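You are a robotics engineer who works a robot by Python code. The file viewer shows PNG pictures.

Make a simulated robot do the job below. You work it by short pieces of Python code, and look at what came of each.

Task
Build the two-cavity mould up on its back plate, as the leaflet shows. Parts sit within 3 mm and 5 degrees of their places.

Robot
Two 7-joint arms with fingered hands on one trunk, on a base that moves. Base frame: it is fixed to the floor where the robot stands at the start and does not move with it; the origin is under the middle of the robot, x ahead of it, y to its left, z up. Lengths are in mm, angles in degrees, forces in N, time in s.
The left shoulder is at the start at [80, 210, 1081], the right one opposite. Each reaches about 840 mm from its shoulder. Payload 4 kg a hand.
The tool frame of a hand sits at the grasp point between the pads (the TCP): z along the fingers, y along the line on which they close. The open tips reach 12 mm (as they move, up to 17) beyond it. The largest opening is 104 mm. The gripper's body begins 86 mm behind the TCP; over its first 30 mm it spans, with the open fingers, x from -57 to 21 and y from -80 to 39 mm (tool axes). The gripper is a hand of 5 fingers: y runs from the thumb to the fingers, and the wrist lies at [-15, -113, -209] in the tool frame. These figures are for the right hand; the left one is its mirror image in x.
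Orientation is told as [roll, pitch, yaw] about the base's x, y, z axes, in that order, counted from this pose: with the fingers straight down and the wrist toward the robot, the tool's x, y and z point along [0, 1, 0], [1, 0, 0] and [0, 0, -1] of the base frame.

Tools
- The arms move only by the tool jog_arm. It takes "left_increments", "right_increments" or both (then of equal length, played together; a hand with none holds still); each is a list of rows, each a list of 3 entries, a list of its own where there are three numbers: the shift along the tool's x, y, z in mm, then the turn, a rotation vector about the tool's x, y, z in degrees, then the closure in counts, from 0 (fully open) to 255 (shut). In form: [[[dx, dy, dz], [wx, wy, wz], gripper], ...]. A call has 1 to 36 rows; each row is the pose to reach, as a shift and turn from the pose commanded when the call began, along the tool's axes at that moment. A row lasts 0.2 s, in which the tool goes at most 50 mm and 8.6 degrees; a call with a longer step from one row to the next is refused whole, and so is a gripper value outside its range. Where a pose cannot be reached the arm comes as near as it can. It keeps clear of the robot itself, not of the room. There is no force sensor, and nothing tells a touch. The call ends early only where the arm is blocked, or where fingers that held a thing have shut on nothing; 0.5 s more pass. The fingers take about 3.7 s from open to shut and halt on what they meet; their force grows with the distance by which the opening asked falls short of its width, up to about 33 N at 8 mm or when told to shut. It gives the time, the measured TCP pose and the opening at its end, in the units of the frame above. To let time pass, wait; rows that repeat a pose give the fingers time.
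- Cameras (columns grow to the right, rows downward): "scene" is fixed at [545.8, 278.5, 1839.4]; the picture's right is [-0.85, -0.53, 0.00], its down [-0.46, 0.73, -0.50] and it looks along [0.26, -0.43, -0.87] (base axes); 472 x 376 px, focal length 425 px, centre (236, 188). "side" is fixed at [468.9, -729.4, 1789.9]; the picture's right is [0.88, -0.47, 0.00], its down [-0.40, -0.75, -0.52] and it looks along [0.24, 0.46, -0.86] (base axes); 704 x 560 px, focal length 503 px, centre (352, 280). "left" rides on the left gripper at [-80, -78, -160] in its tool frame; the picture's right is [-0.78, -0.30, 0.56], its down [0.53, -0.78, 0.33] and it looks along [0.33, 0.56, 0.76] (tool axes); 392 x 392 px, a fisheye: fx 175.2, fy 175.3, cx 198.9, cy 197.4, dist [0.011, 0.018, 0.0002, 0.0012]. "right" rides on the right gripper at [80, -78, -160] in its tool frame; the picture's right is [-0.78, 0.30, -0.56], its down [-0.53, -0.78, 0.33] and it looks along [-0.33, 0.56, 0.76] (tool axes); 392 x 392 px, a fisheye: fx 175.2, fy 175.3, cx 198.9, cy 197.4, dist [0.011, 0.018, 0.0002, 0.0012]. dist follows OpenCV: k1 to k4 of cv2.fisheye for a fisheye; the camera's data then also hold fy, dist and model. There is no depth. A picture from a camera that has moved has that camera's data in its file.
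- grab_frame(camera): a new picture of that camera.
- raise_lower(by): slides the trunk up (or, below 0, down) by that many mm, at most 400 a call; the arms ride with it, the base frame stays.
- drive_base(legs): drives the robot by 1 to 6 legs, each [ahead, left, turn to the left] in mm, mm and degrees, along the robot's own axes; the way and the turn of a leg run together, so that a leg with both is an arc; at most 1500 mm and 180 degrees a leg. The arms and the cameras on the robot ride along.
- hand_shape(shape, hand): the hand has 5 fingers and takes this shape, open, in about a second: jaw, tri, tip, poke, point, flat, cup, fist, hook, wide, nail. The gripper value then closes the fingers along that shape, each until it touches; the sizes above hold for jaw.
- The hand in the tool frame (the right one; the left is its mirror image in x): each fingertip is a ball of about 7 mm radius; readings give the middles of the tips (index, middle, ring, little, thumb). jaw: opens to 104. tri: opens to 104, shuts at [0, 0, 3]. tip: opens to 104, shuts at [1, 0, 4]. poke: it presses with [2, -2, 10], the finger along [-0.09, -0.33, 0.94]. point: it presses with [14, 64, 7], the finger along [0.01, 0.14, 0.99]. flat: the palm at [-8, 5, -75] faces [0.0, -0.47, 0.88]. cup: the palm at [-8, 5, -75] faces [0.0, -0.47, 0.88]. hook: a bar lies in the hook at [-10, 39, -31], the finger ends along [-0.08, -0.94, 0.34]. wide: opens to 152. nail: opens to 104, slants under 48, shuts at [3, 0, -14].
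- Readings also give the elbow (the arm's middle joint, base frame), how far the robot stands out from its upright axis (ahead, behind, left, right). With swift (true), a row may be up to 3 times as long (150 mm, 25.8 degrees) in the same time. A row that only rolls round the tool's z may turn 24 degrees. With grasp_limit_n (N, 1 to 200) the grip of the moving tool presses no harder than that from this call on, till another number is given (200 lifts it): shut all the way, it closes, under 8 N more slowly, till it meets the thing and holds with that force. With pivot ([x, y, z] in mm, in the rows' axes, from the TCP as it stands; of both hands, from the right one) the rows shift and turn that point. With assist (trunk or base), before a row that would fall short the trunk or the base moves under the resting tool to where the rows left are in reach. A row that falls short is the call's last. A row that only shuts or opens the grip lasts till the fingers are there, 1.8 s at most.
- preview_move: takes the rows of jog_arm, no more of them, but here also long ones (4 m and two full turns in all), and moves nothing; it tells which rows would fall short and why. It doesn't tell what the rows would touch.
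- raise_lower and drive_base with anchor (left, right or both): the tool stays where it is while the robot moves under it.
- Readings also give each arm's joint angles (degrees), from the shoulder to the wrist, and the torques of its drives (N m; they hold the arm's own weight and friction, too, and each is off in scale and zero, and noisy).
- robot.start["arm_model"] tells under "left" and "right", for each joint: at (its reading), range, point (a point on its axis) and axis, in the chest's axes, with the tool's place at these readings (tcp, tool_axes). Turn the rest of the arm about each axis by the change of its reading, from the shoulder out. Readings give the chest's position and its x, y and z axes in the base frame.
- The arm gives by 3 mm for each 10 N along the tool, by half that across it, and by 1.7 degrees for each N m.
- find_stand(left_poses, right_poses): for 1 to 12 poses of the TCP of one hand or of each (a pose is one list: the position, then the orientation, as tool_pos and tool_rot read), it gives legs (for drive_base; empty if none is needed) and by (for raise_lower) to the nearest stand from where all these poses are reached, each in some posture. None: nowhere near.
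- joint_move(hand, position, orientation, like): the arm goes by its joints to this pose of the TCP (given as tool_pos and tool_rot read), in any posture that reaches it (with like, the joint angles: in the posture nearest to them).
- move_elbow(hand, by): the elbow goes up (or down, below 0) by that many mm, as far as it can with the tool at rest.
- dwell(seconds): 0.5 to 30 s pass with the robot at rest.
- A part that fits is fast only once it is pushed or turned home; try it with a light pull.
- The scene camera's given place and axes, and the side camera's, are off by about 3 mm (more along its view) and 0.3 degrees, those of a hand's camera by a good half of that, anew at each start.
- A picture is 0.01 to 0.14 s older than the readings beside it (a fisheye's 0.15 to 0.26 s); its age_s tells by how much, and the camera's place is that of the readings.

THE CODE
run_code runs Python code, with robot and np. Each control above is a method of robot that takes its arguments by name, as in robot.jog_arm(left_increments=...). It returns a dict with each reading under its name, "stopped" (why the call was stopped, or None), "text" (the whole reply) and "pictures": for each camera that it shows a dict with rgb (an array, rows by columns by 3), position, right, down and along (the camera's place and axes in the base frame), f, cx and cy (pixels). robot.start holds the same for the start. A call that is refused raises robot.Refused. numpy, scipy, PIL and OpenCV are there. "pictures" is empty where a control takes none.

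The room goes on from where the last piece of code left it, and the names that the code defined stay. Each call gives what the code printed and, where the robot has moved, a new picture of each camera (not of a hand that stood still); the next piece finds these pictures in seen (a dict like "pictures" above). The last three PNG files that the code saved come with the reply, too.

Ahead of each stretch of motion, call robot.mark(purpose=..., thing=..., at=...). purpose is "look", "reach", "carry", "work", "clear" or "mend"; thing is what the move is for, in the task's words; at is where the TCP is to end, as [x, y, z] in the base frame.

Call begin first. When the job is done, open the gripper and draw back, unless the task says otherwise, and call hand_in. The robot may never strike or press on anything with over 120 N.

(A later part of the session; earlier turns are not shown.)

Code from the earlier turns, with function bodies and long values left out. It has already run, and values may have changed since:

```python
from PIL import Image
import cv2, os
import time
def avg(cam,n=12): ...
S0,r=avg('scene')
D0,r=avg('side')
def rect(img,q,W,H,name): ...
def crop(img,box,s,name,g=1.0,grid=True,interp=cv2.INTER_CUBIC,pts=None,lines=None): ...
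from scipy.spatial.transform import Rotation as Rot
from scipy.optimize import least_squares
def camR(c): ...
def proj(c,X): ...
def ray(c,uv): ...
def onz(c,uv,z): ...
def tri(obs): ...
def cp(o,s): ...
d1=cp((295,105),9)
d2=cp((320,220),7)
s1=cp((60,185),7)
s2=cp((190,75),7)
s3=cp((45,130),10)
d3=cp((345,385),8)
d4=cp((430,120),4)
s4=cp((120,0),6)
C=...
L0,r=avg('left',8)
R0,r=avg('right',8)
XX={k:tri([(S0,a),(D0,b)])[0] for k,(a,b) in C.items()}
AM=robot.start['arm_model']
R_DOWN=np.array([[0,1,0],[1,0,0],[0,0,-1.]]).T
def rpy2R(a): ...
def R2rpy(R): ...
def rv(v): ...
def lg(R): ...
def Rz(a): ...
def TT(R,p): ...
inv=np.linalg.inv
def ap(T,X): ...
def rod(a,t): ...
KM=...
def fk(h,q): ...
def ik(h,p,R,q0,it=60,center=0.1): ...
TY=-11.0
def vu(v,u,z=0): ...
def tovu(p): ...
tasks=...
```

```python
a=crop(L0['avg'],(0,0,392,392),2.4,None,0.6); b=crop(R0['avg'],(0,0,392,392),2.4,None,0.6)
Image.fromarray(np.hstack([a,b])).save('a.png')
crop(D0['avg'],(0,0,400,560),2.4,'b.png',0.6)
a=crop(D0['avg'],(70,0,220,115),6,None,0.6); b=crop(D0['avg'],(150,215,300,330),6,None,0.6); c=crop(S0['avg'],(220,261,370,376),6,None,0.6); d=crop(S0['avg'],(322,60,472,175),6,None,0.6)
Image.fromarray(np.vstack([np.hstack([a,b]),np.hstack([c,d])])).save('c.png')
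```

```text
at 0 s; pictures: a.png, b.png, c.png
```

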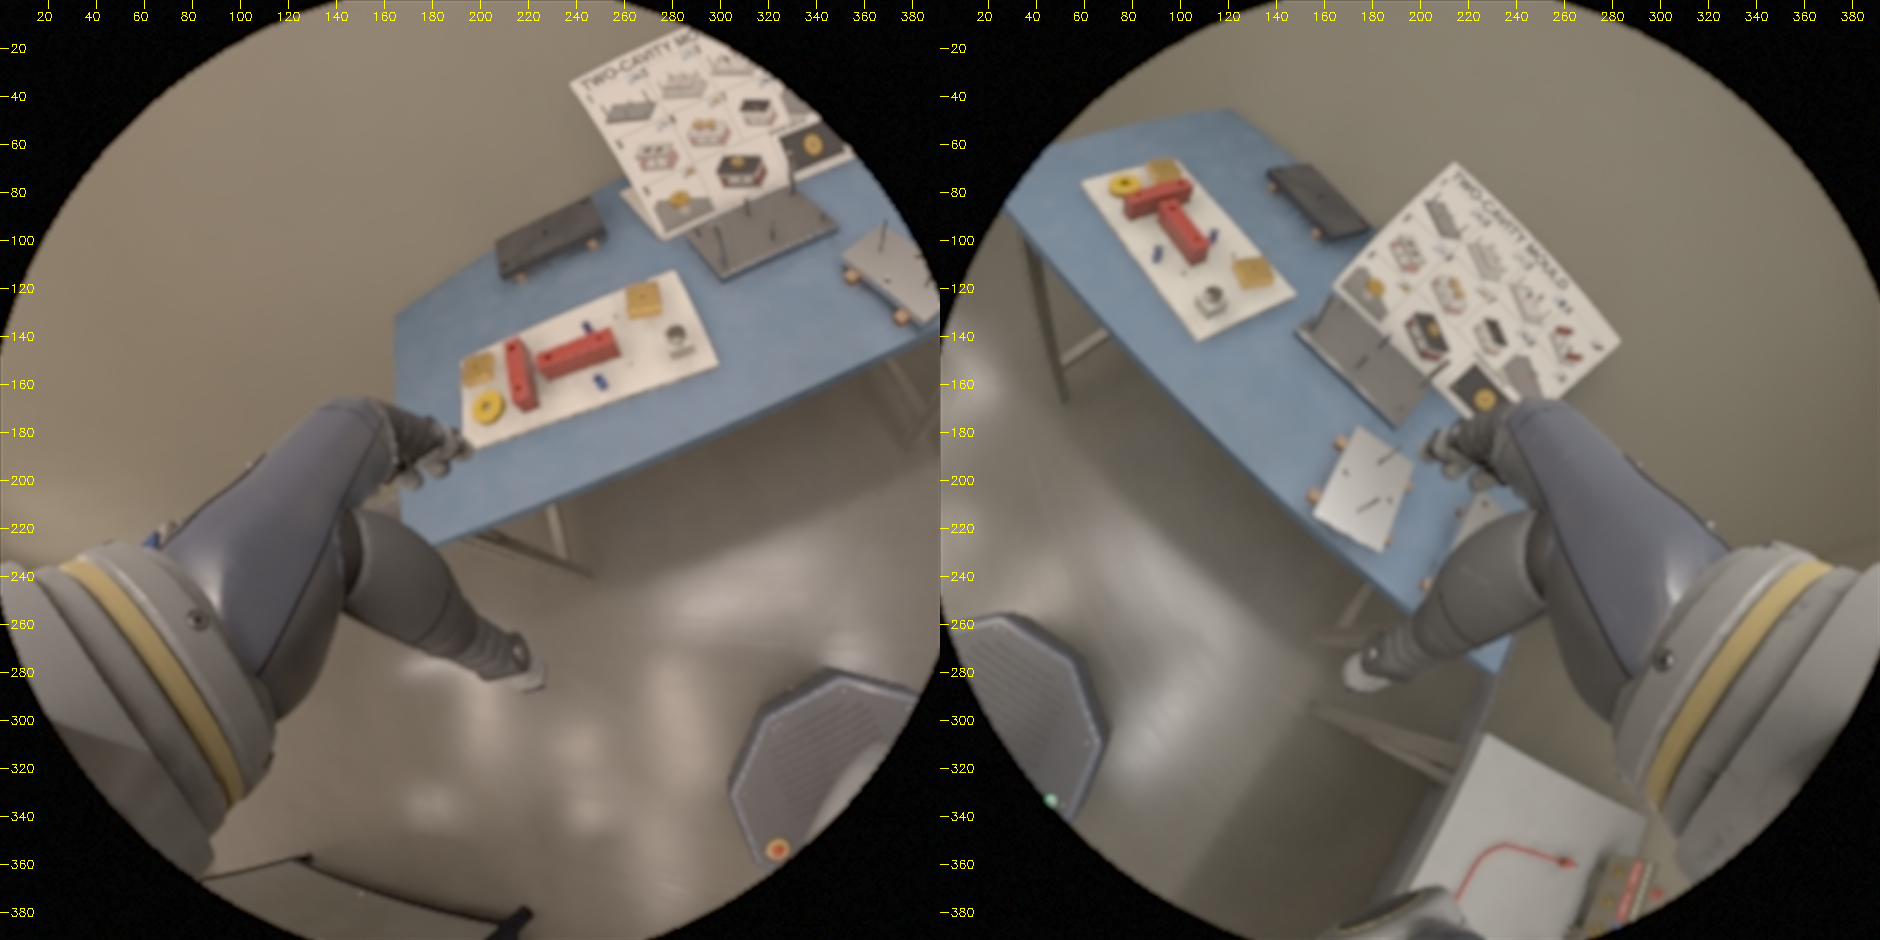

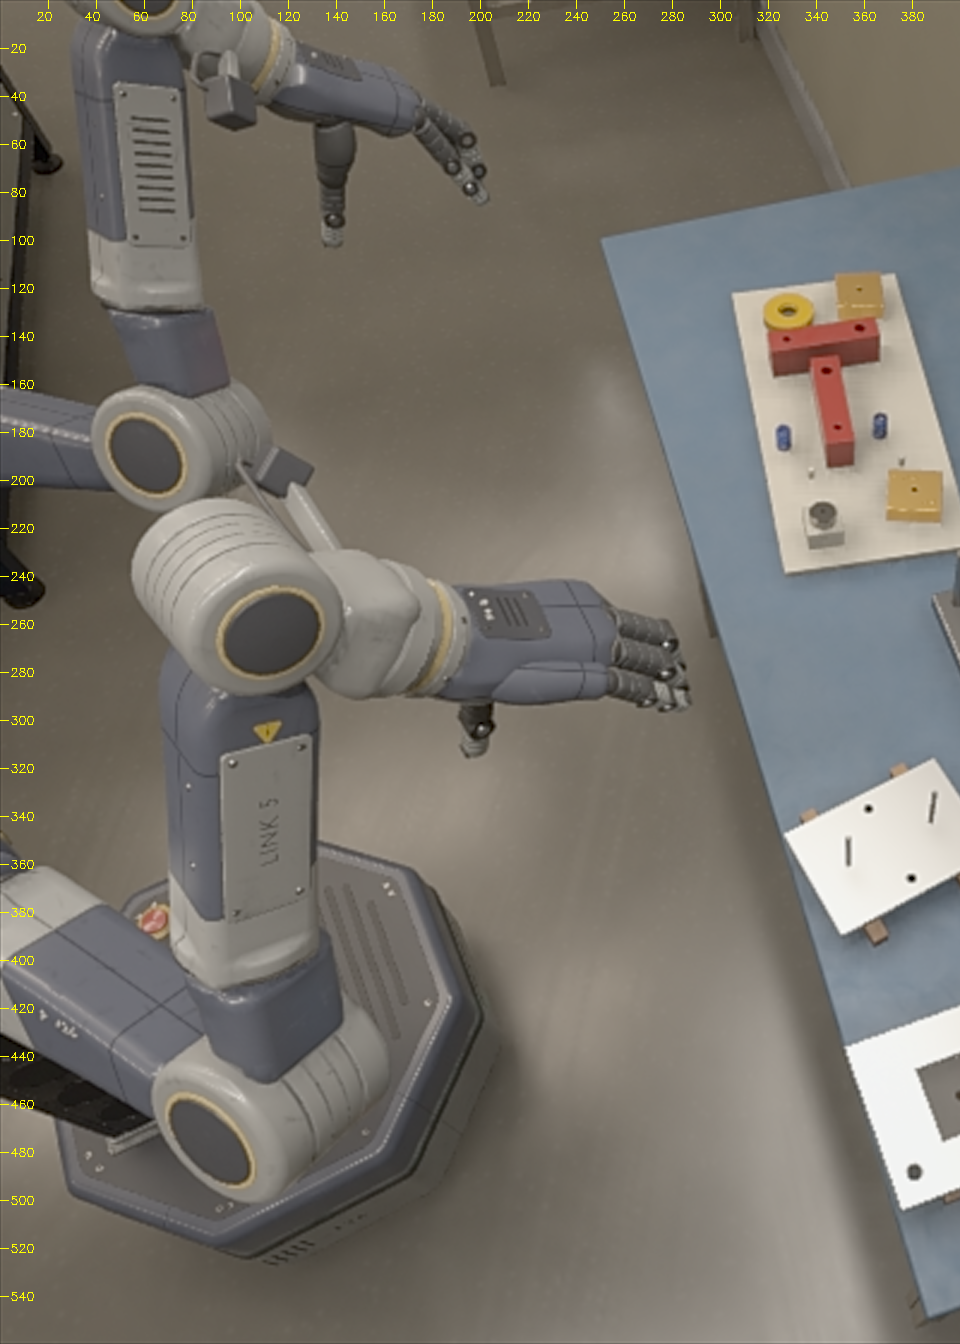

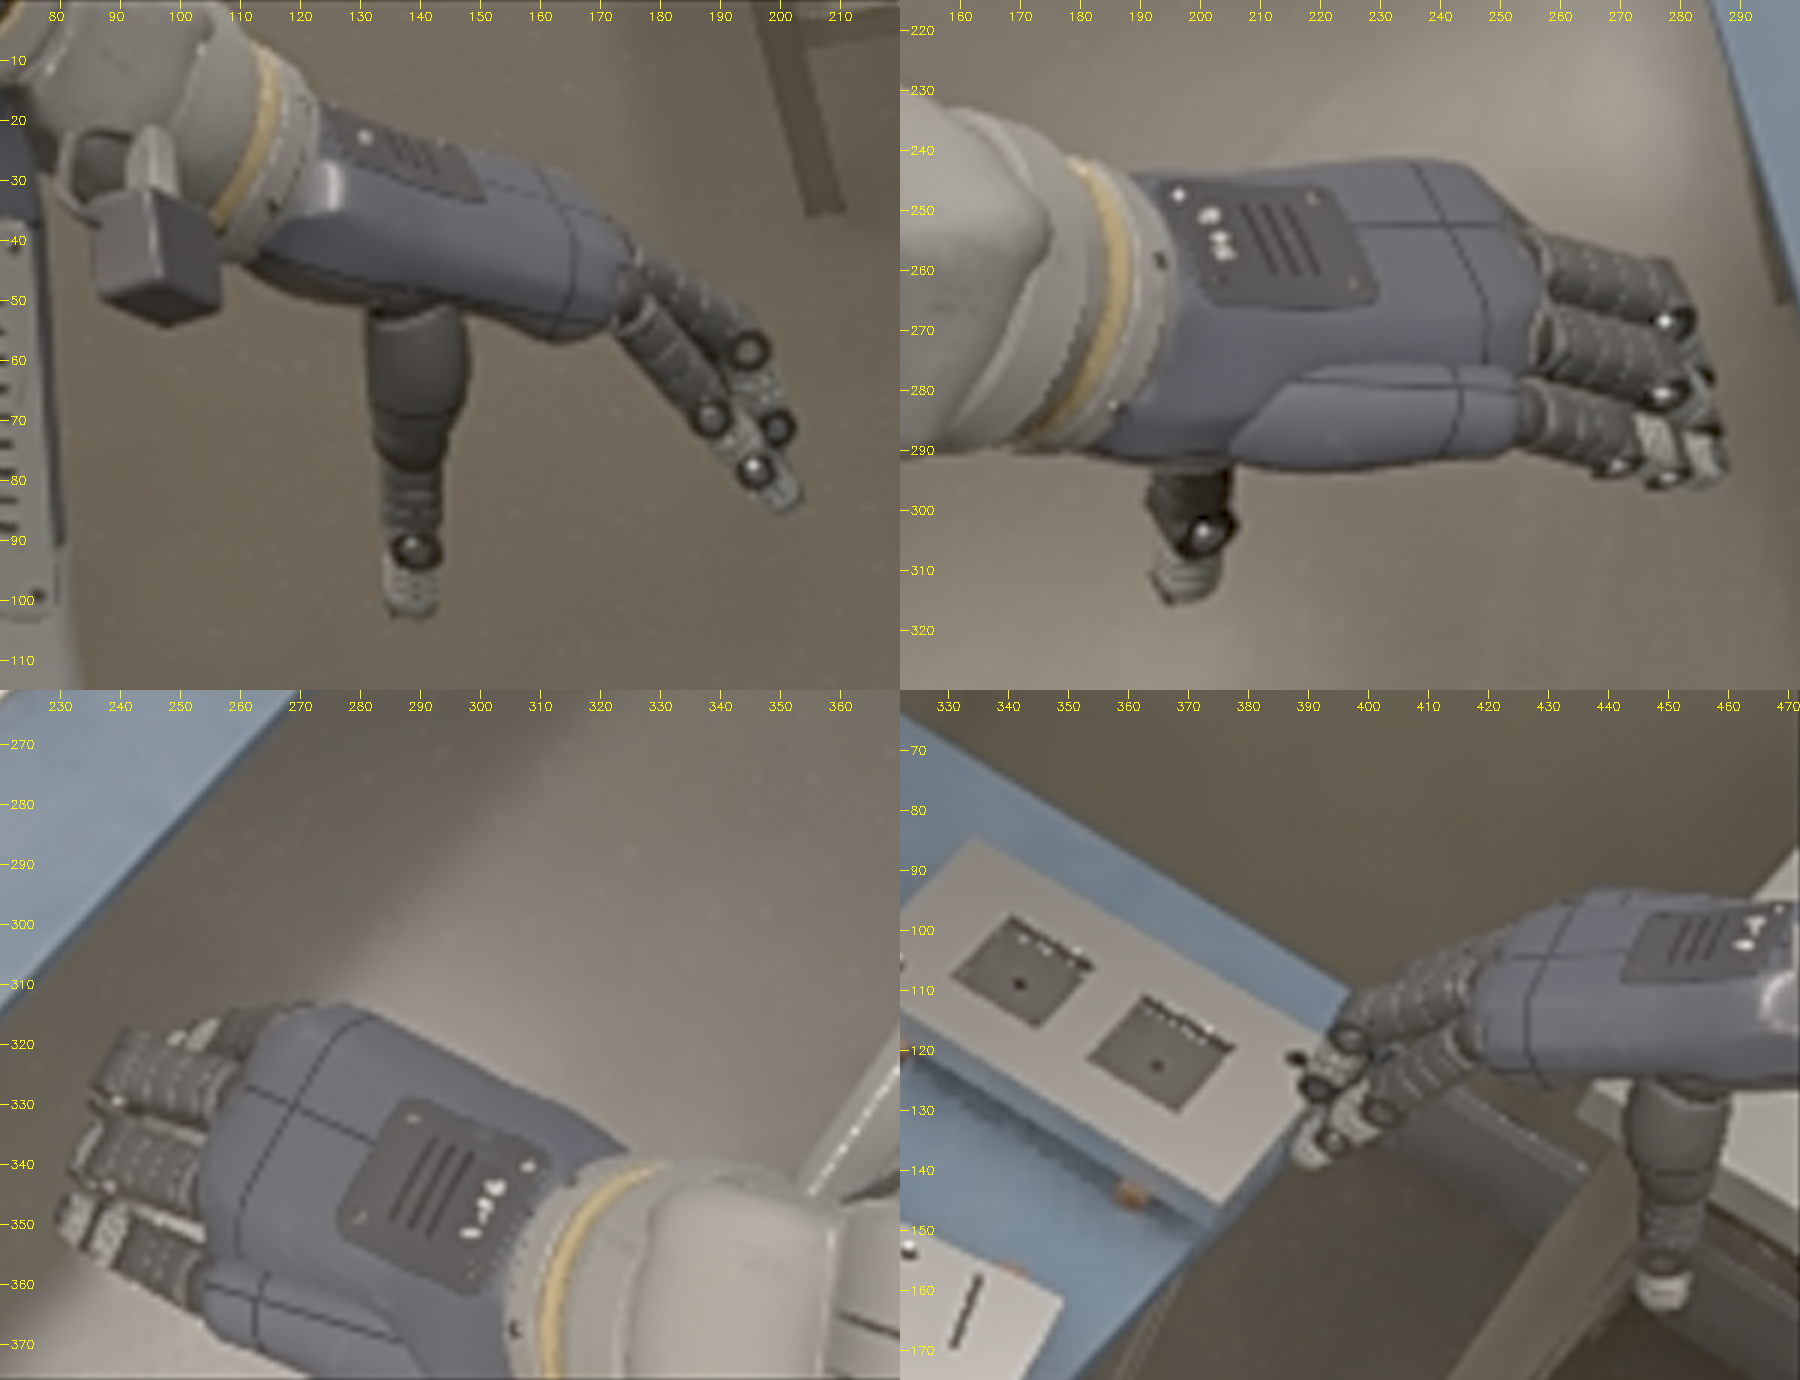

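```python
src=r'''
from scipy.ndimage import map_coordinates, gaussian_filter
def pose(p,n): return TT(Rz(p[n+'.yaw'])@rv([p[n+'.rx'],p[n+'.ry'],0]),[p[n+'.x'],p[n+'.y'],p[n+'.z']])
def setpose(p,n,T):
    R=T[:3,:3]; y=np.degrees(np.arctan2(R[1,0]-R[0,1],R[0,0]+R[1,1])); w=lg(Rz(-y)@R)
    for k,v in zip(['x','y','z','yaw','rx','ry'],list(T[:3,3])+[y,w[0],w[1]]): p[n+'.'+k]=v
def pv(p,n): return np.array([p[n+'.'+k] for k in ['x','y','z','yaw','rx','ry']])
def N6(n,ks='x y z yaw rx ry'): return [n+'.'+k for k in ks.split()]
# part frames: origin at the middle of the top face, x along the long side
def prims(p,n):
    k=n.rstrip('12'); g=lambda s:p[k+'_'+s]
    if k=='mat': return [('box','b',g('L'),g('W'),-g('H'),0)]
    if k=='bp': return [('box','b',g('L'),g('W'),-g('H'),0)]+[('cyl','pil%d'%i,s*g('px'),s*g('py'),0,g('ph'),g('pr')) for i,s in enumerate((1,-1))]+[('cyl','g%d'%i,0,s*g('gy'),0,g('gh'),g('gr')) for i,s in enumerate((1,-1))]+[('cyl','dw%d'%i,s*g('px'),-s*g('dy'),0,g('dh'),g('dr')) for i,s in enumerate((1,-1))]
    if k=='ej': return [('box','b',g('L'),g('W'),-g('H'),0)]+[('cyl','pin%d'%i,s*g('px'),0,0,g('ph'),g('pr')) for i,s in enumerate((1,-1))]+[('hole','h%d'%i,0,s*g('hy'),0,g('hr')) for i,s in enumerate((1,-1))]
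    if k=='cv': return [('box','b',g('L'),g('W'),-g('H'),0)]+[('hole','h%d'%i,s*g('hx'),s*g('hy'),0,g('hr')) for i,s in enumerate((1,-1))]+[('rect','pk%d'%i,s*g('px'),0,g('pL'),g('pW'),0) for i,s in enumerate((1,-1))]+[('hole','e%d'%i,s*g('px'),0,-g('pd'),g('er')) for i,s in enumerate((1,-1))]
    if k=='tp': return [('box','b',g('L'),g('W'),-g('H'),0)]+[('hole','h%d'%i,s*g('hx'),s*g('hy'),0,g('hr')) for i,s in enumerate((1,-1))]+[('hole','c',0,0,0,g('cr'))]
    if k=='rail': return [('box','b',g('L'),g('W'),-g('H'),0),('hole','hb',g('bx'),0,0,g('br')),('hole','hs',-g('sx'),0,0,g('sr'))]
    if k=='ins': return [('box','b',p[n+'_L'],p[n+'_W'],-g('H'),0),('hole','h',0,0,0,g('r'))]
    if k=='sl': return [('cyl','c',0,0,-g('H'),0,g('r'))]
    if k=='bush': return [('cyl','c',0,0,-g('H'),0,g('r')),('cyl','sh',0,0,-g('H')-g('sh'),-g('H'),g('sr'))]
    if k=='ring': return [('cyl','c',0,0,-g('H'),0,g('r')),('hole','h',0,0,0,g('hr'))]
    if k=='blk': return [('box','b',g('L'),g('L'),-g('H'),0)]
def seg(a,b,n):
    t=((np.arange(n)+.5)/n)[:,None]; a=np.array(a,float);b=np.array(b,float); return a+(b-a)*t,np.tile((b-a)/np.linalg.norm(b-a),(n,1))
def edges(p,n,cpos):
    T=pose(p,n); c=ap(inv(T),cpos); out=[]
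    for q in prims(p,n):
        nm=n+':'+q[1]
        if q[0]=='box':
            L,W,z0,z1=q[2:]; cs=[(L/2,-W/2),(L/2,W/2),(-L/2,W/2),(-L/2,-W/2)]; vis=[c[0]>L/2,c[1]>W/2,c[0]<-L/2,c[1]<-W/2]
            for i in range(4):
                a,b=cs[i],cs[(i+1)%4]; m=NS.setdefault((n,i),max(6,int([W,L][i%2]/2.5)))
                out.append((nm+'t%d'%i,*seg((*a,z1),(*b,z1),m),True)); out.append((nm+'l%d'%i,*seg((*a,z0),(*b,z0),m),vis[i])); out.append((nm+'v%d'%i,*seg((*b,z0),(*b,z1),NS.setdefault((n,'v'),max(2,int((z1-z0)/2.5)))),vis[i]or vis[(i+1)%4]))
        if q[0]=='rect':
            x,y,L,W,z=q[2:]; cs=[(x+L/2,y-W/2),(x+L/2,y+W/2),(x-L/2,y+W/2),(x-L/2,y-W/2)]
            for i in range(4): out.append((nm+'t%d'%i,*seg((*cs[i],z),(*cs[(i+1)%4],z),20),True))
        if q[0]=='hole':
            x,y,z,r=q[2:]; m=NS.setdefault(nm,max(12,int(r*3))); a=np.arange(m)*2*np.pi/m
            out.append((nm,np.c_[x+r*np.cos(a),y+r*np.sin(a),z+0*a],np.c_[-np.sin(a),np.cos(a),0*a],True))
        if q[0]=='cyl':
            x,y,z0,z1,r=q[2:]; d=np.hypot(c[0]-x,c[1]-y); a0=np.arctan2(c[1]-y,c[0]-x); da=np.arccos(min(1,r/d))
            for s in (1,-1):
                xx,yy=x+r*np.cos(a0+s*da),y+r*np.sin(a0+s*da); Pp,Tt=seg((xx,yy,z0),(xx,yy,z1-1),NS.setdefault(nm,max(3,int((z1-z0)/2))))
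                out.append((nm+'s%d'%s,Pp,Tt*s,True))
            m=NS.setdefault((nm,'c'),max(12,int(r*3))); a=np.arange(m)*2*np.pi/m
            out.append((nm+'top',np.c_[x+r*np.cos(a),y+r*np.sin(a),z1+0*a],np.c_[-np.sin(a),np.cos(a),0*a],r>6.8))
            a=a0+np.linspace(-da,da,m//2)
            out.append((nm+'low',np.c_[x+r*np.cos(a),y+r*np.sin(a),z0+0*a],np.c_[-np.sin(a),np.cos(a),0*a],True))
    return [(a,ap(T,b),t@T[:3,:3].T,v) for a,b,t,v in out]
def segdist(X,c,a,b):
    ts=np.linspace(0,1,max(3,int(np.linalg.norm(b-a)/2)))[:,None]; Q=a+(b-a)*ts
    d=c-X; Ln=np.linalg.norm(d,axis=1); d=d/Ln[:,None]
    w=Q[None]-X[:,None]; s=np.clip((w*d[:,None]).sum(-1),0,Ln[:,None])
    return np.linalg.norm(w-s[...,None]*d[:,None],axis=-1).min(1)
def occluded(p,nm,X,c,parts,caps):
    o=np.zeros(len(X),bool); cpos=c['position']; mg=1.5*np.linalg.norm(X.mean(0)-cpos)/c['f']
    for n in parts:
        T=pose(p,n)
        if np.linalg.norm(T[:3,3]-X.mean(0))>400: continue
        Ti=inv(T); x=ap(Ti,X); cc=ap(Ti,cpos)
        for q in prims(p,n):
            if nm.startswith(n+':'+q[1]): continue
            if q[0]=='box' and not nm.startswith(n+':'):
                lo=np.array([-q[2]/2,-q[3]/2,q[4]])+.7;hi=np.array([q[2]/2,q[3]/2,q[5]])-[.7,.7,1.5]; d=cc-x
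                t0=(lo-x)/d;t1=(hi-x)/d; tn=np.minimum(t0,t1).max(1);tf=np.maximum(t0,t1).min(1); o|=(tf>np.maximum(tn,0))&(tn<1)
            if q[0]=='cyl' and not nm.startswith(n+':h') or q[0]=='cyl' and n=='ej':
                d=cc-x; x2=x[:,:2]-[q[2],q[3]]; A=(d[:,:2]**2).sum(1);B=(x2*d[:,:2]).sum(1);Cc=(x2**2).sum(1)-(q[6]+mg)**2; D=B*B-A*Cc; sD=np.sqrt(np.maximum(D,0))
                ta=(q[4]-x[:,2])/d[:,2];tb=(q[5]-.5-x[:,2])/d[:,2]
                tn=np.maximum((-B-sD)/A,np.minimum(ta,tb));tf=np.minimum((-B+sD)/A,np.maximum(ta,tb)); o|=(D>0)&(tf>np.maximum(tn,0))
    for a,b,r in caps: o|=segdist(X,cpos,a,b)<r
    return o
def camfix(p,c):
    c2=dict(c); R=camR(c); x=np.array(c['position'],float)
    for n in c['corr']:
        x=x+R@np.array([p.get(n+'.'+k,0) for k in 'xyz']); R=R@rv([p.get(n+'.'+k,0) for k in ('rx','ry','yaw')])
    c2['position']=x; c2['right'],c2['down'],c2['along']=R.T; return c2
import re
def measure(p,c,parts,rng,excl=None,thr=3):
    cc=camfix(p,c); M={}
    if 'coef' not in c:
        from scipy.ndimage import spline_filter
        c['coef']=[spline_filter(c['avg'][...,i].astype(float)) for i in range(3)]
    pp=viewp(p,c); ss=np.arange(-rng-1,rng+1.01,.125)
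    for n in parts:
        E=[e for e in edges(pp,n,cc['position']) if e[3]]
        UV={e[0]:proj(cc,e[1]) for e in E}
        for nm,X,Tn,v in E:
            if excl and re.search(excl,nm): continue
            if c.get('excl') and re.search(c['excl'],nm): continue
            uv=UV[nm]; t=proj(cc,X+.1*Tn)-uv; t/=np.linalg.norm(t,axis=1)[:,None]; nr=np.c_[-t[:,1],t[:,0]]
            ok=~occluded(pp,nm,X,cc,ALL,c.get('caps',[]))
            H,W=c['avg'].shape[:2]; ok&=(uv[:,0]>4)&(uv[:,0]<W-4)&(uv[:,1]>4)&(uv[:,1]<H-4)
            fish=c.get('model')=='fisheye'
            if fish: ok&=np.hypot(uv[:,0]-c['cx'],uv[:,1]-c['cy'])<197
            if 'mask' in c: ok&=c['mask'][np.clip(uv[:,1].astype(int),0,H-1),np.clip(uv[:,0].astype(int),0,W-1)]==0
            if re.search(':b[tlv]|:pk',nm):
                oth=np.vstack([u for k,u in UV.items() if k!=nm]); ok&=np.linalg.norm(uv[:,None]-oth[None],axis=-1).min(1)>(0 if n=='mat' else 3.5 if fish else 2.0)
            if not ok.any(): continue
            q=uv[:,None]+ss[None,:,None]*nr[:,None]-.5
            pr=np.stack([map_coordinates(co,[q[...,1],q[...,0]],prefilter=False,mode='nearest') for co in c['coef']],-1)
            gv=np.gradient(pr,.125,axis=1); gv=gaussian_filter(gv,(0.7 if len(X)>14 else 0,3,0),mode='nearest'); g=np.linalg.norm(gv,axis=-1)/1.73
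            pk=(g[:,1:-1]>g[:,:-2])&(g[:,1:-1]>=g[:,2:])&(np.abs(ss[1:-1])<=rng)
            sc=np.where(pk,g[:,1:-1]*np.exp(-.5*(ss[1:-1]/rng)**2),0); j=sc.argmax(1)+1; i=np.arange(len(X))
            ok&=(sc.max(1)>0)&(g[i,j]>thr)
            s=ss[j]+.125*.5*(g[i,j-1]-g[i,j+1])/(g[i,j-1]-2*g[i,j]+g[i,j+1]-1e-9)
            sp=np.linalg.norm(np.diff(uv,axis=0),axis=1).mean()
            if ok.any(): M[nm]=(np.where(ok)[0],(uv+s[:,None]*nr)[ok],nr[ok],(np.minimum(1,g[i,j]/12)*min(1,sp)**.5)[ok])
    return M
def viewp(p,c):
    # parts that have moved since the picture keep the pose they had then
    if 'frozen' not in c: return p
    q=dict(p); q.update(c['frozen']); return q
def resid(p,c,M,parts,det=False):
    cc=camfix(p,c); pp=viewp(p,c); Xs=[];ks=[]
    for n in parts:
        for nm,X,Tn,v in edges(pp,n,cc['position']):
            if nm in M: Xs.append(X[M[nm][0]]);ks.append(nm)
    if not Xs: return {} if det else np.zeros(0)
    if det: return {k:((M[k][1]-proj(cc,X))*M[k][2]).sum(1) for k,X in zip(ks,Xs)}
    cat=lambda j:np.concatenate([M[k][j] for k in ks])
    return ((proj(cc,np.vstack(Xs))-cat(1))*cat(2)).sum(1)*cat(3)
def fit(p,free,views,rngs=(2.5,1.5,1,1),prior={},excl=None,sig=.35,extra=None,quiet=False):
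    p=dict(p)
    for k in free: p.setdefault(k,0.)
    p0={k:p[k] for k in free}; pri={k:(prior[k] if isinstance(prior.get(k),tuple) else (p0[k],prior.get(k,10))) for k in free}
    for rng in rngs:
        Ms=[measure(p,c,pa,rng,excl) for c,pa in views]
        def F(q,k=None,base=None):
            o=[]
            for j,((c,pa),M) in enumerate(zip(views,Ms)):
                if k is not None:
                    st=re.split('[._]',k)[0]
                    if not(st in c['corr'] or any(n==st or n.rstrip('12')==st for n in pa)): o.append(base[j]);continue
                o.append(resid(q,c,M,pa)/sig)
            return o
        G=lambda q:np.r_[[(q[k]-pri[k][0])/pri[k][1] for k in free],extra(q) if extra else []]
        b=F(p); r=np.concatenate(b); g=G(p); J=[];JG=[]
        for k in free:
            q=dict(p);q[k]+=.01; J.append((np.concatenate(F(q,k,b))-r)/.01); JG.append((G(q)-g)/.01)
        J=np.array(J).T;JG=np.array(JG).T;d=np.zeros(len(free))
        for it in range(8):
            w=1/(1+((r+J@d)*sig/(.3*rng))**2); A=J.T@(J*w[:,None])+JG.T@JG; d=-np.linalg.solve(A,J.T@(w*r)+JG.T@g)
        for k,x in zip(free,d): p[k]+=x
    p['_sd']=dict(zip(free,np.sqrt(np.diag(inv(A)))))
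    if not quiet: print('fit n',[len(x) for x in b],'rms px',[round(float(np.sqrt(np.mean(x**2))*sig),3) if len(x) else 0 for x in F(p)])
    return p
def show(p,c,parts,name=None,s=None,g=.7,pad=10,rng=1.2,box=None,size=900,excl=None,draw=True):
    cc=camfix(p,c); pp=viewp(p,c); U=[];V=[]
    for n in parts:
        for nm,X,Tn,v in edges(pp,n,cc['position']):
            if v: uv=proj(cc,X);U.append(uv);V.append(uv[~occluded(pp,nm,X,cc,ALL,c.get('caps',[]))])
    U=np.vstack(U);V=np.vstack(V);H,W=c['avg'].shape[:2]
    if box is None: box=np.r_[np.maximum(U.min(0)-pad,0),np.minimum(U.max(0)+pad,[W,H])].astype(int)
    box=np.array(box); s=s or size/max(box[2]-box[0],box[3]-box[1])
    o=crop(c['avg'],box,s,None,g)
    if draw:
        for u in V: cv2.circle(o,tuple(np.int32(((u-box[:2])*s-.5)*16)),16,(0,255,0),-1,cv2.LINE_AA,4)
        if rng:
            for k,m in measure(p,c,parts,rng,excl).items():
                for u in m[1]: cv2.circle(o,tuple(np.int32(((u-box[:2])*s-.5)*16)),14,(255,0,255),-1,cv2.LINE_AA,4)
    if name: Image.fromarray(o).save(name)
    return o
def tile(ims,name,cols=2):
    h=max(i.shape[0] for i in ims);w=max(i.shape[1] for i in ims);rows=-(-len(ims)//cols);o=np.zeros((h*rows,w*cols,3),np.uint8)
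    for k,i in enumerate(ims): o[k//cols*h:k//cols*h+i.shape[0],k%cols*w:k%cols*w+i.shape[1]]=i
    Image.fromarray(o).save(name)
def rep(p,ks): print('  '.join('%s=%.2f(%.2f)'%(k,p[k],p['_sd'].get(k,0)) for k in ks))
'''
exec(src)
ALL=['mat','bp','ej','cv','tp','rail1','rail2','ins1','ins2','sl1','sl2','bush','blk','ring']
Q=dict(mat_L=398,mat_W=190,mat_H=5,bp_L=219,bp_W=120,bp_H=14,bp_px=93,bp_py=40,bp_ph=78,bp_pr=6,bp_gy=36,bp_gh=36,bp_gr=4,bp_dy=40,bp_dh=12,bp_dr=4,
ej_L=146,ej_W=100,ej_H=10,ej_px=40,ej_ph=58,ej_pr=2,ej_hy=36,ej_hr=4,cv_L=220,cv_W=120,cv_H=20,cv_hx=92,cv_hy=40,cv_hr=6.5,cv_px=40,cv_pL=52,cv_pW=56,cv_pd=10,cv_er=3.5,
tp_L=220,tp_W=120,tp_H=22,tp_hx=92,tp_hy=40,tp_hr=6.5,tp_cr=6.5,rail_L=120,rail_W=28,rail_H=40,rail_bx=40,rail_sx=40,rail_br=6.5,rail_sr=4.5,
ins1_L=53,ins1_W=53,ins2_L=53,ins2_W=53,ins_H=20,ins_r=3,sl_H=26,sl_r=8,bush_H=14,bush_r=13,bush_sh=20,bush_sr=6,ring_H=16,ring_r=29,ring_hr=12,blk_L=34,blk_H=22)
def ang(a,b): d=XX[a]-XX[b]; return np.degrees(np.arctan2(d[1],d[0]))
def init(n,x,yaw): setpose(Q,n,TT(Rz(yaw),x))
init('mat',np.mean([XX['mat_'+k] for k in 'abcd'],0),ang('mat_b','mat_c'));init('bp',(XX['bp_a']+XX['bp_c'])/2,79);init('ej',(XX['ej_h1']+XX['ej_h2'])/2,1);init('cv',(XX['cv_h1']+XX['cv_h2'])/2,-8.6)
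init('tp',XX['tp_c'],ang('tp_b','tp_d'));init('rail1',(XX['r1big']+XX['r1sm'])/2,ang('r1big','r1sm'));init('rail2',(XX['r2big']+XX['r2sm'])/2,ang('r2big','r2sm'))
for n,a,b in [('ins1',s1(120,697),s1(268,612)),('ins2',s1(826,178),s1(953,125))]:
    d=onz(S0,a,855)-onz(S0,b,855); init(n,XX[n],np.degrees(np.arctan2(d[1],d[0])))
init('sl1',XX['sl1t'],0);init('sl2',XX['sl2t'],0);init('bush',XX['bush'],0);init('ring',XX['ring'],0);init('blk',XX['bush']-[0,0,14],72)
S0['corr']=['S'];D0['corr']=['D'];L0['corr']=['L'];R0['corr']=['R']
# first camera correction from hand-picked points
ks=N6('S')+N6('D'); sd=np.array([3,3,5,.3,.3,.3]*2)
def f(x):
    q=dict(zip(ks,x)); a=camfix(q,S0);b=camfix(q,D0)
    return np.r_[np.concatenate([tri([(a,u),(b,v)])[1] for u,v in C.values()])/.2,x/sd]
x=least_squares(f,np.zeros(12),diff_step=None).x; print(x); Q.update(zip(ks,x))
CP={k:(0,s) for k,s in zip(ks,sd)}
t=time.time()
fr=[k for n in ALL for k in N6(n,'x y z yaw' if n[:2] not in('sl','bu','ri') else 'x y z')]+[k for k in Q if '_' in k and k not in('bp_ph','bp_gh','bp_dh','ej_ph','bush_sh','bush_sr','mat_H')]
Q=fit(Q,fr+ks,[(S0,ALL),(D0,ALL)],rngs=(1.5,1,1),prior={**{k:2 for k in fr},**CP},excl='mat:b[lv]|bush:sh')
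print(time.time()-t)
for n in ALL+['S','D']: print(n,pv(Q,n))
rep(Q,[k for k in fr if '_' in k])
tile([show(Q,S0,['bp','ej','cv']),show(Q,D0,['bp','ej','cv'])],'a.png'); o=[n for n in ALL if n not in('bp','ej','cv')]
tile([show(Q,S0,o),show(Q,D0,o)],'b.png')
```

```text
[ 1.73  1.28 -0.95  0.19  0.04  0.07  1.97 -0.92  0.42  0.2   0.04  0.02]
Traceback (most recent call last):
  File "code9", line 193, in <module>
    Q=fit(Q,fr+ks,[(S0,ALL),(D0,ALL)],rngs=(1.5,1,1),prior={**{k:2 for k in fr},**CP},excl='mat:b[lv]|bush:sh')
NameError: name 'NS' is not defined
at 0 s; pictures: none, as the robot has not moved
```

```python
NS={}
t=time.time()
Q=fit(Q,fr+ks,[(S0,ALL),(D0,ALL)],rngs=(1.5,1,1),prior={**{k:2 for k in fr},**CP},excl='mat:b[lv]|bush:sh')
print(time.time()-t)
for n in ALL+['S','D']: print(n,pv(Q,n))
rep(Q,[k for k in fr if '_' in k])
tile([show(Q,S0,['bp','ej','cv']),show(Q,D0,['bp','ej','cv'])],'a.png'); o=[n for n in ALL if n not in('bp','ej','cv')]
tile([show(Q,S0,o),show(Q,D0,o)],'b.png')
```

```text
fit n [3083, 2784] rms px [0.138, 0.161]
5.532057046890259
mat [897.58  68.02 835.46  71.99   0.     0.  ]
bp [ 893.26 -305.82  845.28   78.93    0.      0.  ]
ej [ 693.57 -393.99  854.04    0.92    0.      0.  ]
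cv [ 679.94 -602.08  862.37   -8.54    0.      0.  ]
tp [1173.47  -39.85  863.09   71.5     0.      0.  ]
rail1 [912.21 142.86 874.79 -16.     0.     0.  ]
rail2 [876.67  55.53 874.95  70.31   0.     0.  ]
ins1 [989.92 204.53 854.66  65.53   0.     0.  ]
ins2 [900.76 -75.7  854.43  58.89   0.     0.  ]
sl1 [914.04  19.54 860.15   0.     0.     0.  ]
sl2 [818.15  52.42 860.12   0.     0.     0.  ]
bush [801.27 -68.14 870.35   0.     0.     0.  ]
blk [801.36 -68.12 858.93  71.87   0.     0.  ]
ring [906.93 217.54 850.52   0.     0.     0.  ]
S [ 1.93 -1.89 -2.99 -0.04 -0.15  0.04]
D [ 2.02 -2.04  0.5   0.01 -0.01  0.01]
mat_L=398.21(0.61)  mat_W=189.26(0.30)  bp_L=218.86(0.36)  bp_W=119.93(0.23)  bp_H=16.14(0.27)  bp_px=92.54(0.18)  bp_py=39.64(0.14)  bp_pr=5.70(0.07)  bp_gy=35.69(0.16)  bp_gr=3.66(0.12)  bp_dy=39.31(0.24)  bp_dr=3.18(0.17)  ej_L=146.59(0.39)  ej_W=100.17(0.42)  ej_H=10.00(2.00)  ej_px=39.84(0.11)  ej_pr=2.12(0.08)  ej_hy=35.73(0.21)  ej_hr=3.73(0.14)  cv_L=219.41(0.42)  cv_W=119.97(0.24)  cv_H=19.45(0.25)  cv_hx=92.28(0.21)  cv_hy=39.78(0.17)  cv_hr=5.55(0.10)  cv_px=39.72(0.09)  cv_pL=52.08(0.16)  cv_pW=54.97(0.16)  cv_pd=9.75(0.46)  cv_er=3.40(0.13)  tp_L=218.69(0.38)  tp_W=119.35(0.24)  tp_H=20.97(0.24)  tp_hx=92.63(0.28)  tp_hy=39.54(0.26)  tp_hr=5.48(0.17)  tp_cr=5.43(0.22)  rail_L=119.17(0.33)  rail_W=29.61(0.14)  rail_H=38.08(0.24)  rail_bx=40.02(0.24)  rail_sx=39.80(0.27)  rail_br=5.83(0.13)  rail_sr=3.77(0.16)  ins1_L=56.09(0.43)  ins1_W=52.56(0.27)  ins2_L=52.91(0.37)  ins2_W=55.90(0.28)  ins_H=17.01(0.31)  ins_r=2.67(0.20)  sl_H=23.22(0.50)  sl_r=7.69(0.09)  bush_H=11.01(0.57)  bush_r=13.46(0.12)  ring_H=15.12(0.64)  ring_r=28.37(0.09)  ring_hr=11.55(0.15)  blk_L=35.90(0.44)  blk_H=22.29(0.56)
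at 0 s; pictures: a.png, b.png
```

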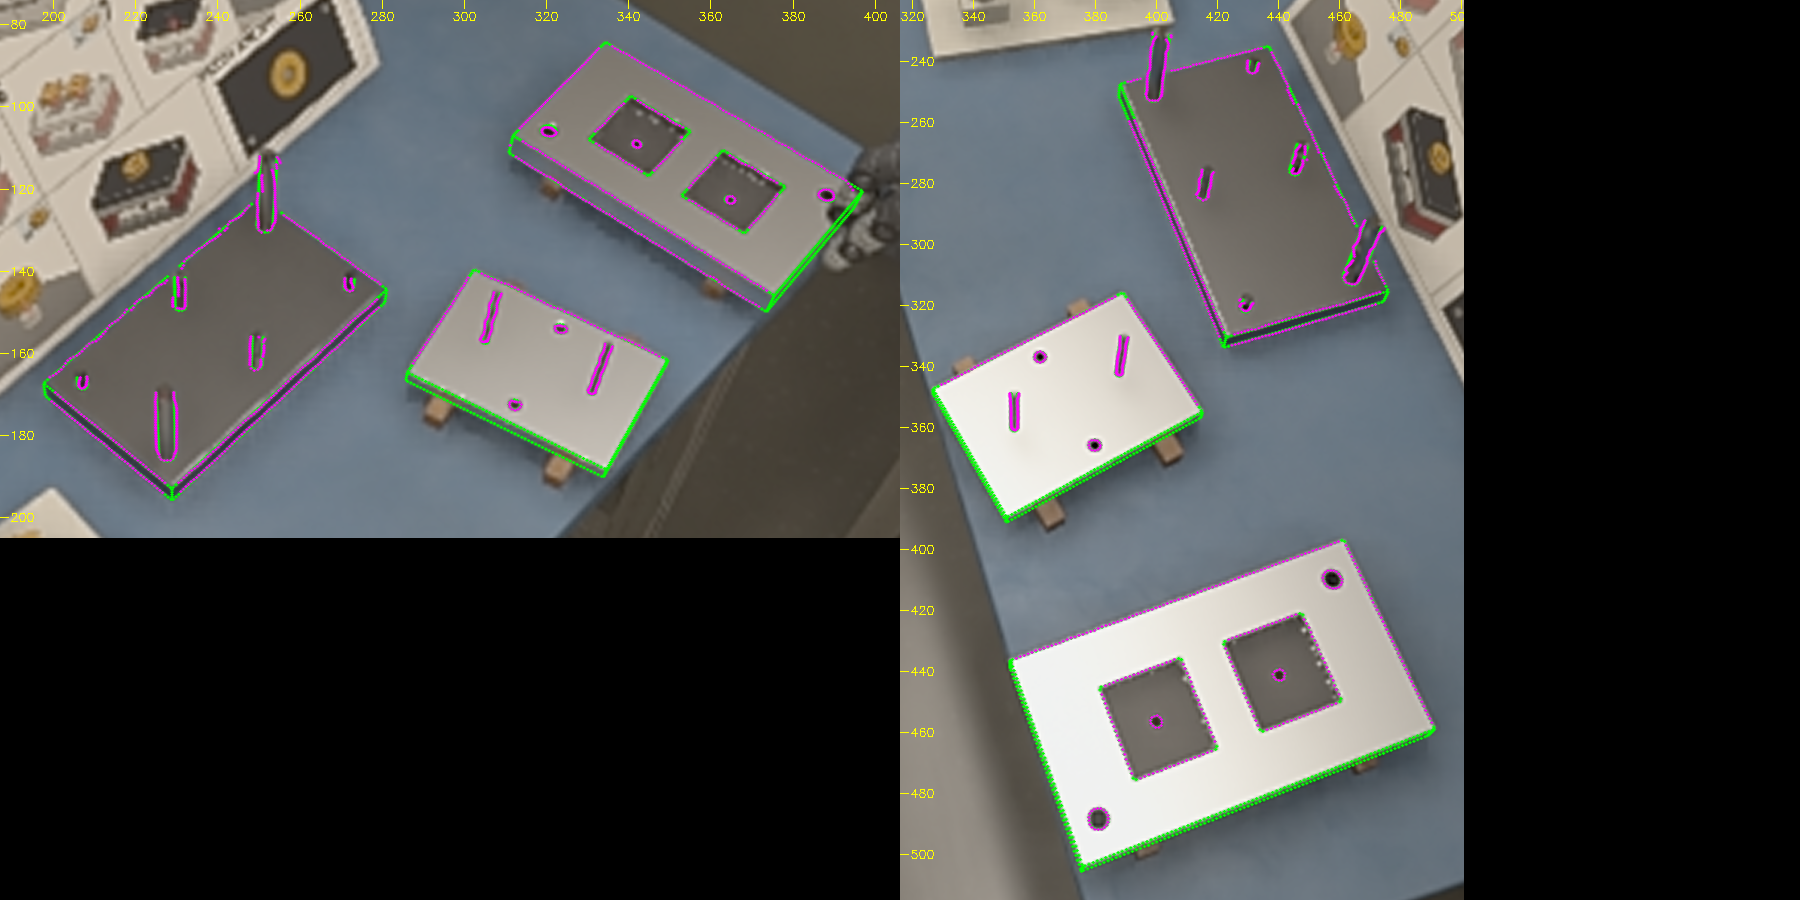

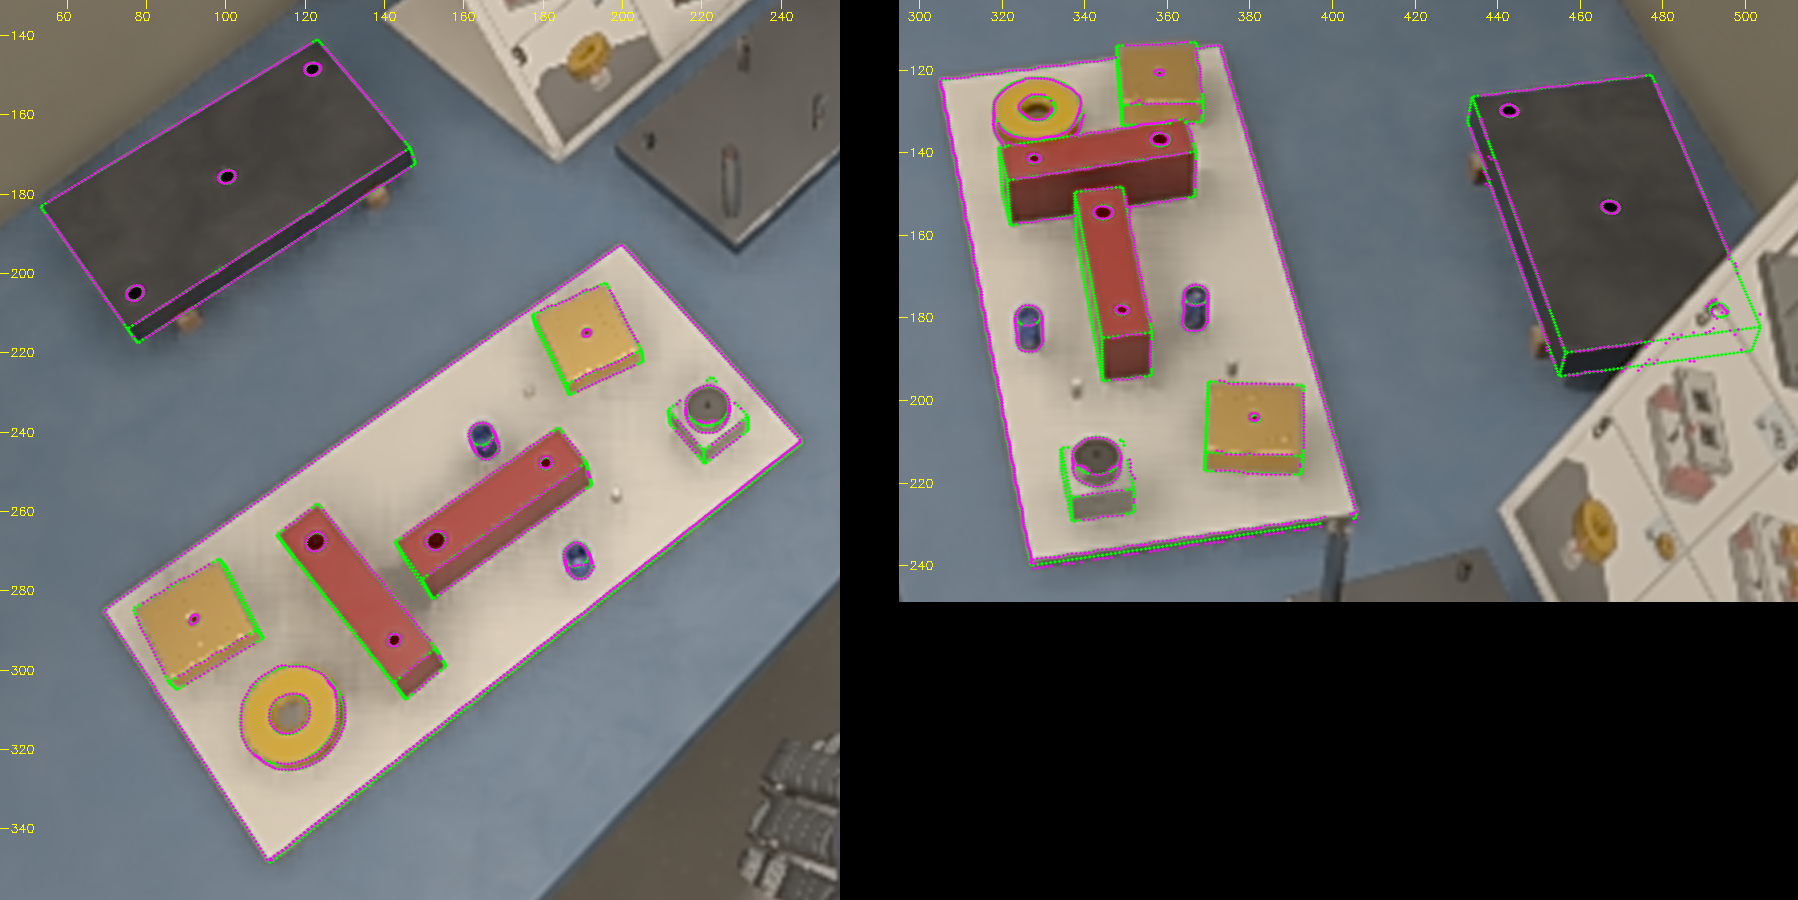

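```python
def brief(r,hs=('left','right')):
    print('t',r['time'],'stopped',r['stopped'],'base',r['robot x, y, heading'],'chest',r['chest position'])
    for h in hs:
        print(h,r[h+'_tool_pos'],r[h+'_tool_rot'],'w',r[h+'_grip_width'],r[h+'_shape'],'\n  tips',r[h+'_fingertips'],'\n  q',r[h+'_joint angles'],'tau',r[h+'_joint torques'],'elbow',r[h+'_elbow'])
def TM(r,h): return TT(rpy2R(r[h+'_tool_rot']),r[h+'_tool_pos'])
th=np.radians(TY+0.1); V=np.array([[np.sin(th),-(1-np.cos(th))],[1-np.cos(th),np.sin(th)]])/th
leg=np.linalg.solve(V,vu(450,-50)[:2]-[-.5,.9]); print(leg)
robot.mark(purpose='reach',thing='ejector plate',at=[float(v) for v in vu(450+493,-50-328,1153)])
r=robot.raise_lower(by=160,anchor='both'); brief(r)
if not r['stopped']:
    r=robot.drive_base(legs=[[float(leg[0]),float(leg[1]),TY+0.1]]); print(r['text'])
LAST=r
```

```text
[444.31 -94.28]
t 2.9 stopped None base [-0.5, 0.9, -0.1] chest [1.9, -2.4, 1239.1]
left [545.3, 149.9, 1156.6] [0.0, 0.1, 0.0] w 103.7 jaw 
  tips [[-5.6, 57.8, 3.3], [11.0, 58.9, 3.5], [28.3, 59.1, -0.4], [42.2, 56.9, -19.3], [-0.1, -58.8, 1.8]] 
  q [-39.5, 74.7, 43.0, 95.4, -48.6, -105.8, -28.5] tau [0.9, 13.39, -3.92, 1.26, 0.38, 0.68, 0.02] elbow [292.2, 16.1, 1146.4]
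right [493.3, -329.1, 1153.3] [0.1, 0.2, 0.0] w 103.8 jaw 
  tips [[6.8, 58.4, 2.9], [-10.9, 58.4, 4.2], [-27.8, 58.7, 0.0], [-43.4, 57.7, -18.7], [0.5, -58.9, 2.9]] 
  q [57.7, 72.4, -42.1, 101.7, 58.5, -105.0, 20.0] tau [-1.61, 11.42, 4.47, 0.16, -0.27, 0.73, -0.21] elbow [217.2, -455.4, 1136.3]
time: 6.5
left_tool_pos: [1001.3, -90.2, 1157.5]
left_tool_rot: [0.1, 0.2, -11.0]
left_grip_width: 103.7
left_shape: jaw
left_fingertips: [[-5.6, 57.8, 3.3], [11.0, 58.9, 3.5], [28.3, 59.1, -0.4], [42.2, 56.9, -19.3], [-0.1, -58.8, 1.8]]
left_joint angles: [-39.5, 74.8, 43.0, 95.2, -48.6, -105.8, -28.5]
left_joint torques: [0.67, 12.82, -3.7, 1.75, 0.43, 0.67, -0.01]
left_elbow: [726.8, -171.6, 1144.1]
right_tool_pos: [860.3, -549.5, 1153.7]
right_tool_rot: [0.1, 0.2, -10.9]
right_grip_width: 103.8
right_shape: jaw
right_fingertips: [[6.8, 58.4, 2.9], [-10.9, 58.4, 4.2], [-27.8, 58.7, 0.0], [-43.4, 57.7, -18.7], [0.5, -58.9, 2.9]]
right_joint angles: [57.6, 72.6, -42.1, 101.5, 58.5, -105.1, 19.9]
right_joint torques: [-1.07, 11.23, 4.39, 1.05, -0.32, 0.71, -0.21]
right_elbow: [564.7, -620.3, 1137.0]
trunk travel left (down, up): [-614.0, 226.0]
robot x, y, heading: [436.4, -133.7, -11.1]
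stands out: [623.0, 270.0, 299.0, 531.0]
chest position: [439.7, -136.9, 1239.2]
chest axes: [[0.9817, -0.1906, -0.0033], [0.1906, 0.9817, 0.0015], [0.0029, -0.0021, 1.0]]
at 7 s; pictures: scene, right, left, side
```

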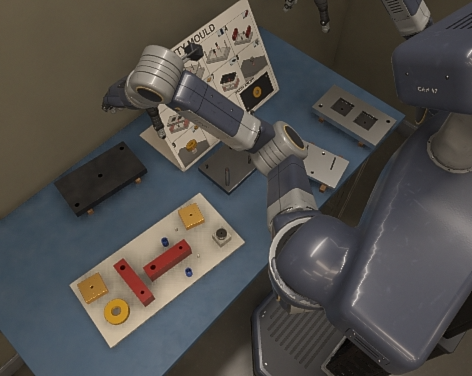

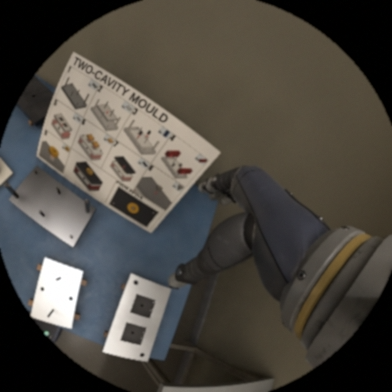

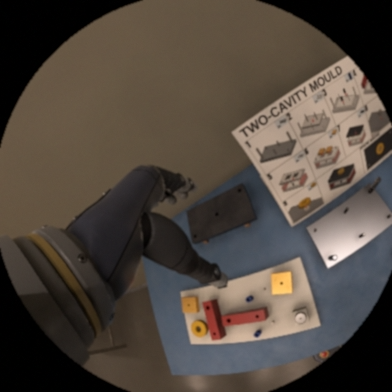

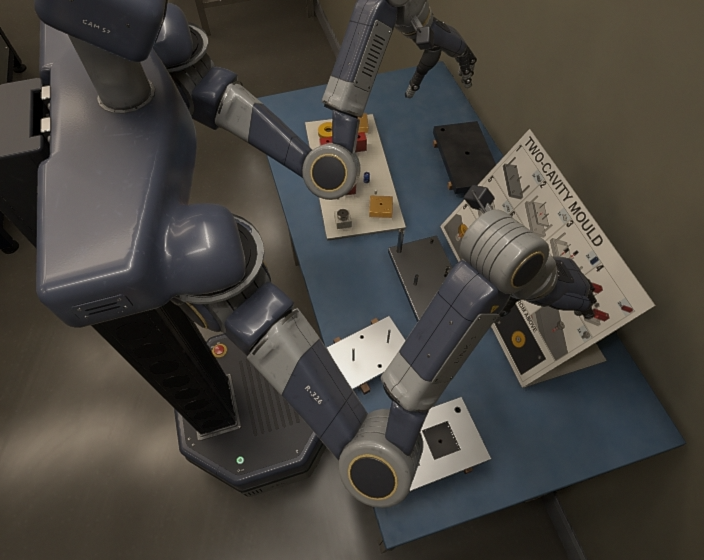

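```python
def handcaps(r,h):
    m=np.array([1 if h=='right' else -1,1,1]); tips=np.array(r[h+'_fingertips'])*m; cs=[]
    for x0,x1 in((0,8),(-15,-15),(-30,-40)): cs.append(((x0,-55,-132),(x1,20,-84),19))
    cs.append(((-15,-78,-160),(-15,-113,-209),48))
    for kn,t in zip([(14,24,-78),(-8,28,-78),(-29,24,-80),(-46,17,-86)],tips[:4]):
        kn=np.array(kn,float); d=t-kn; Ld=np.linalg.norm(d); e=d/Ld; nrm=np.cross([1,0,0],e)*-1; nrm/=np.linalg.norm(nrm)
        a=min(45,(45**2-42**2+Ld**2)/(2*Ld)); pip=kn+a*e+np.sqrt(45**2-a*a)*nrm
        cs+= [(kn,pip,11),(pip,t,9.5)]
    b=np.array([6,-36,-96.]); t=tips[4]; d=t-b; Ld=np.linalg.norm(d); e=d/Ld; nrm=np.cross([1,0,0],e); mid=b+.55*d+nrm*np.sqrt(max(0,50.5**2-(Ld/2)**2))
    cs+=[(b,b+.6*(mid-b),18),(b,mid,13),(mid,t,10.5)]
    T=TM(r,h); return [(ap(T,np.array(a)*m),ap(T,np.array(b)*m),rr) for a,b,rr in cs]
def chestT(r): return TT(np.array(r['chest axes']).T,r['chest position'])
def armcaps(r,h,q=None):
    A=np.array(r['chest axes']); Tc=chestT(r); p,R,Ps,As=fk(h,r[h+'_joint angles'] if q is None else q); Ps=ap(Tc,Ps)
    return [(Ps[1],Ps[3],60),(Ps[3],Ps[4],58),(Ps[4],Ps[5],60)]
LEAF=np.array([XX['lf_a'],XX['lf_a']+XX['lf_c']-XX['lf_d'],XX['lf_c'],XX['lf_d']])
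SN={}
def snap(r,n=6,cams=('scene','side','left','right')):
    k=len(SN)+1; o={'r':r,'k':k}
    caps={h:handcaps(r,h) for h in('left','right')}; arms={h:armcaps(r,h) for h in('left','right')}
    for cam in cams:
        c,_=avg(cam,n); c.pop('frames'); c['corr']={'scene':['S'],'side':['D'],'left':['L','L%d'%k],'right':['R','R%d'%k]}[cam]
        c['caps']=caps['left']+caps['right']+arms['left']+arms['right']
        if cam in('left','right'): c['caps']=caps['left']+caps['right']+arms['left' if cam=='right' else 'right']
        o[cam]=c
    SN[k]=o; return o
def drawcaps(c,name=None,s=2.3):
    cc=camfix(Q,c); H,W=c['avg'].shape[:2]; o=crop(c['avg'],(0,0,W,H),s,None,.7)
    g=np.stack(np.meshgrid(np.arange(0,W,2)+1,np.arange(0,H,2)+1),-1).reshape(-1,2); X=cc['position']+ray(cc,g)*1500; m=np.zeros(len(X),bool)
    for a,b,r in c['caps']: m|=segdist(X,cc['position'],a,b)<r
    m=cv2.resize(m.reshape(H//2,W//2).astype(np.uint8),o.shape[1::-1]); cv2.drawContours(o,cv2.findContours(m,cv2.RETR_LIST,cv2.CHAIN_APPROX_NONE)[0],-1,(0,255,0),1); return o
A1=snap(LAST)
tile([drawcaps(A1['left']),drawcaps(A1['right'])],'a.png')
tile([drawcaps(A1['scene'],s=2),drawcaps(A1['side'],s=1.35)],'b.png')
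tile([show(Q,A1['left'],[n for n in ALL if n not in('ej','cv')],rng=0),show(Q,A1['right'],['bp','ej','cv'],rng=0)],'c.png')
for h,c0 in(('left',L0),('right',R0)):
    for rr,c in((robot.start,c0),(LAST,A1[h])):
        T=inv(TM(rr,h))@TT(camR(c),c['position']); print(h,T[:3,3],lg(T[:3,:3]))
```

```text
left [ -79.9   -77.08 -158.57] [ -38.55  -38.59 -143.69]
left [ -78.97  -77.05 -161.27] [ -38.64  -38.47 -143.65]
right [  81.98  -78.36 -160.38] [-38.73  38.67 143.49]
right [  79.86  -79.12 -159.19] [-38.67  38.6  143.7 ]
at 7 s; pictures: a.png, b.png, c.png
```

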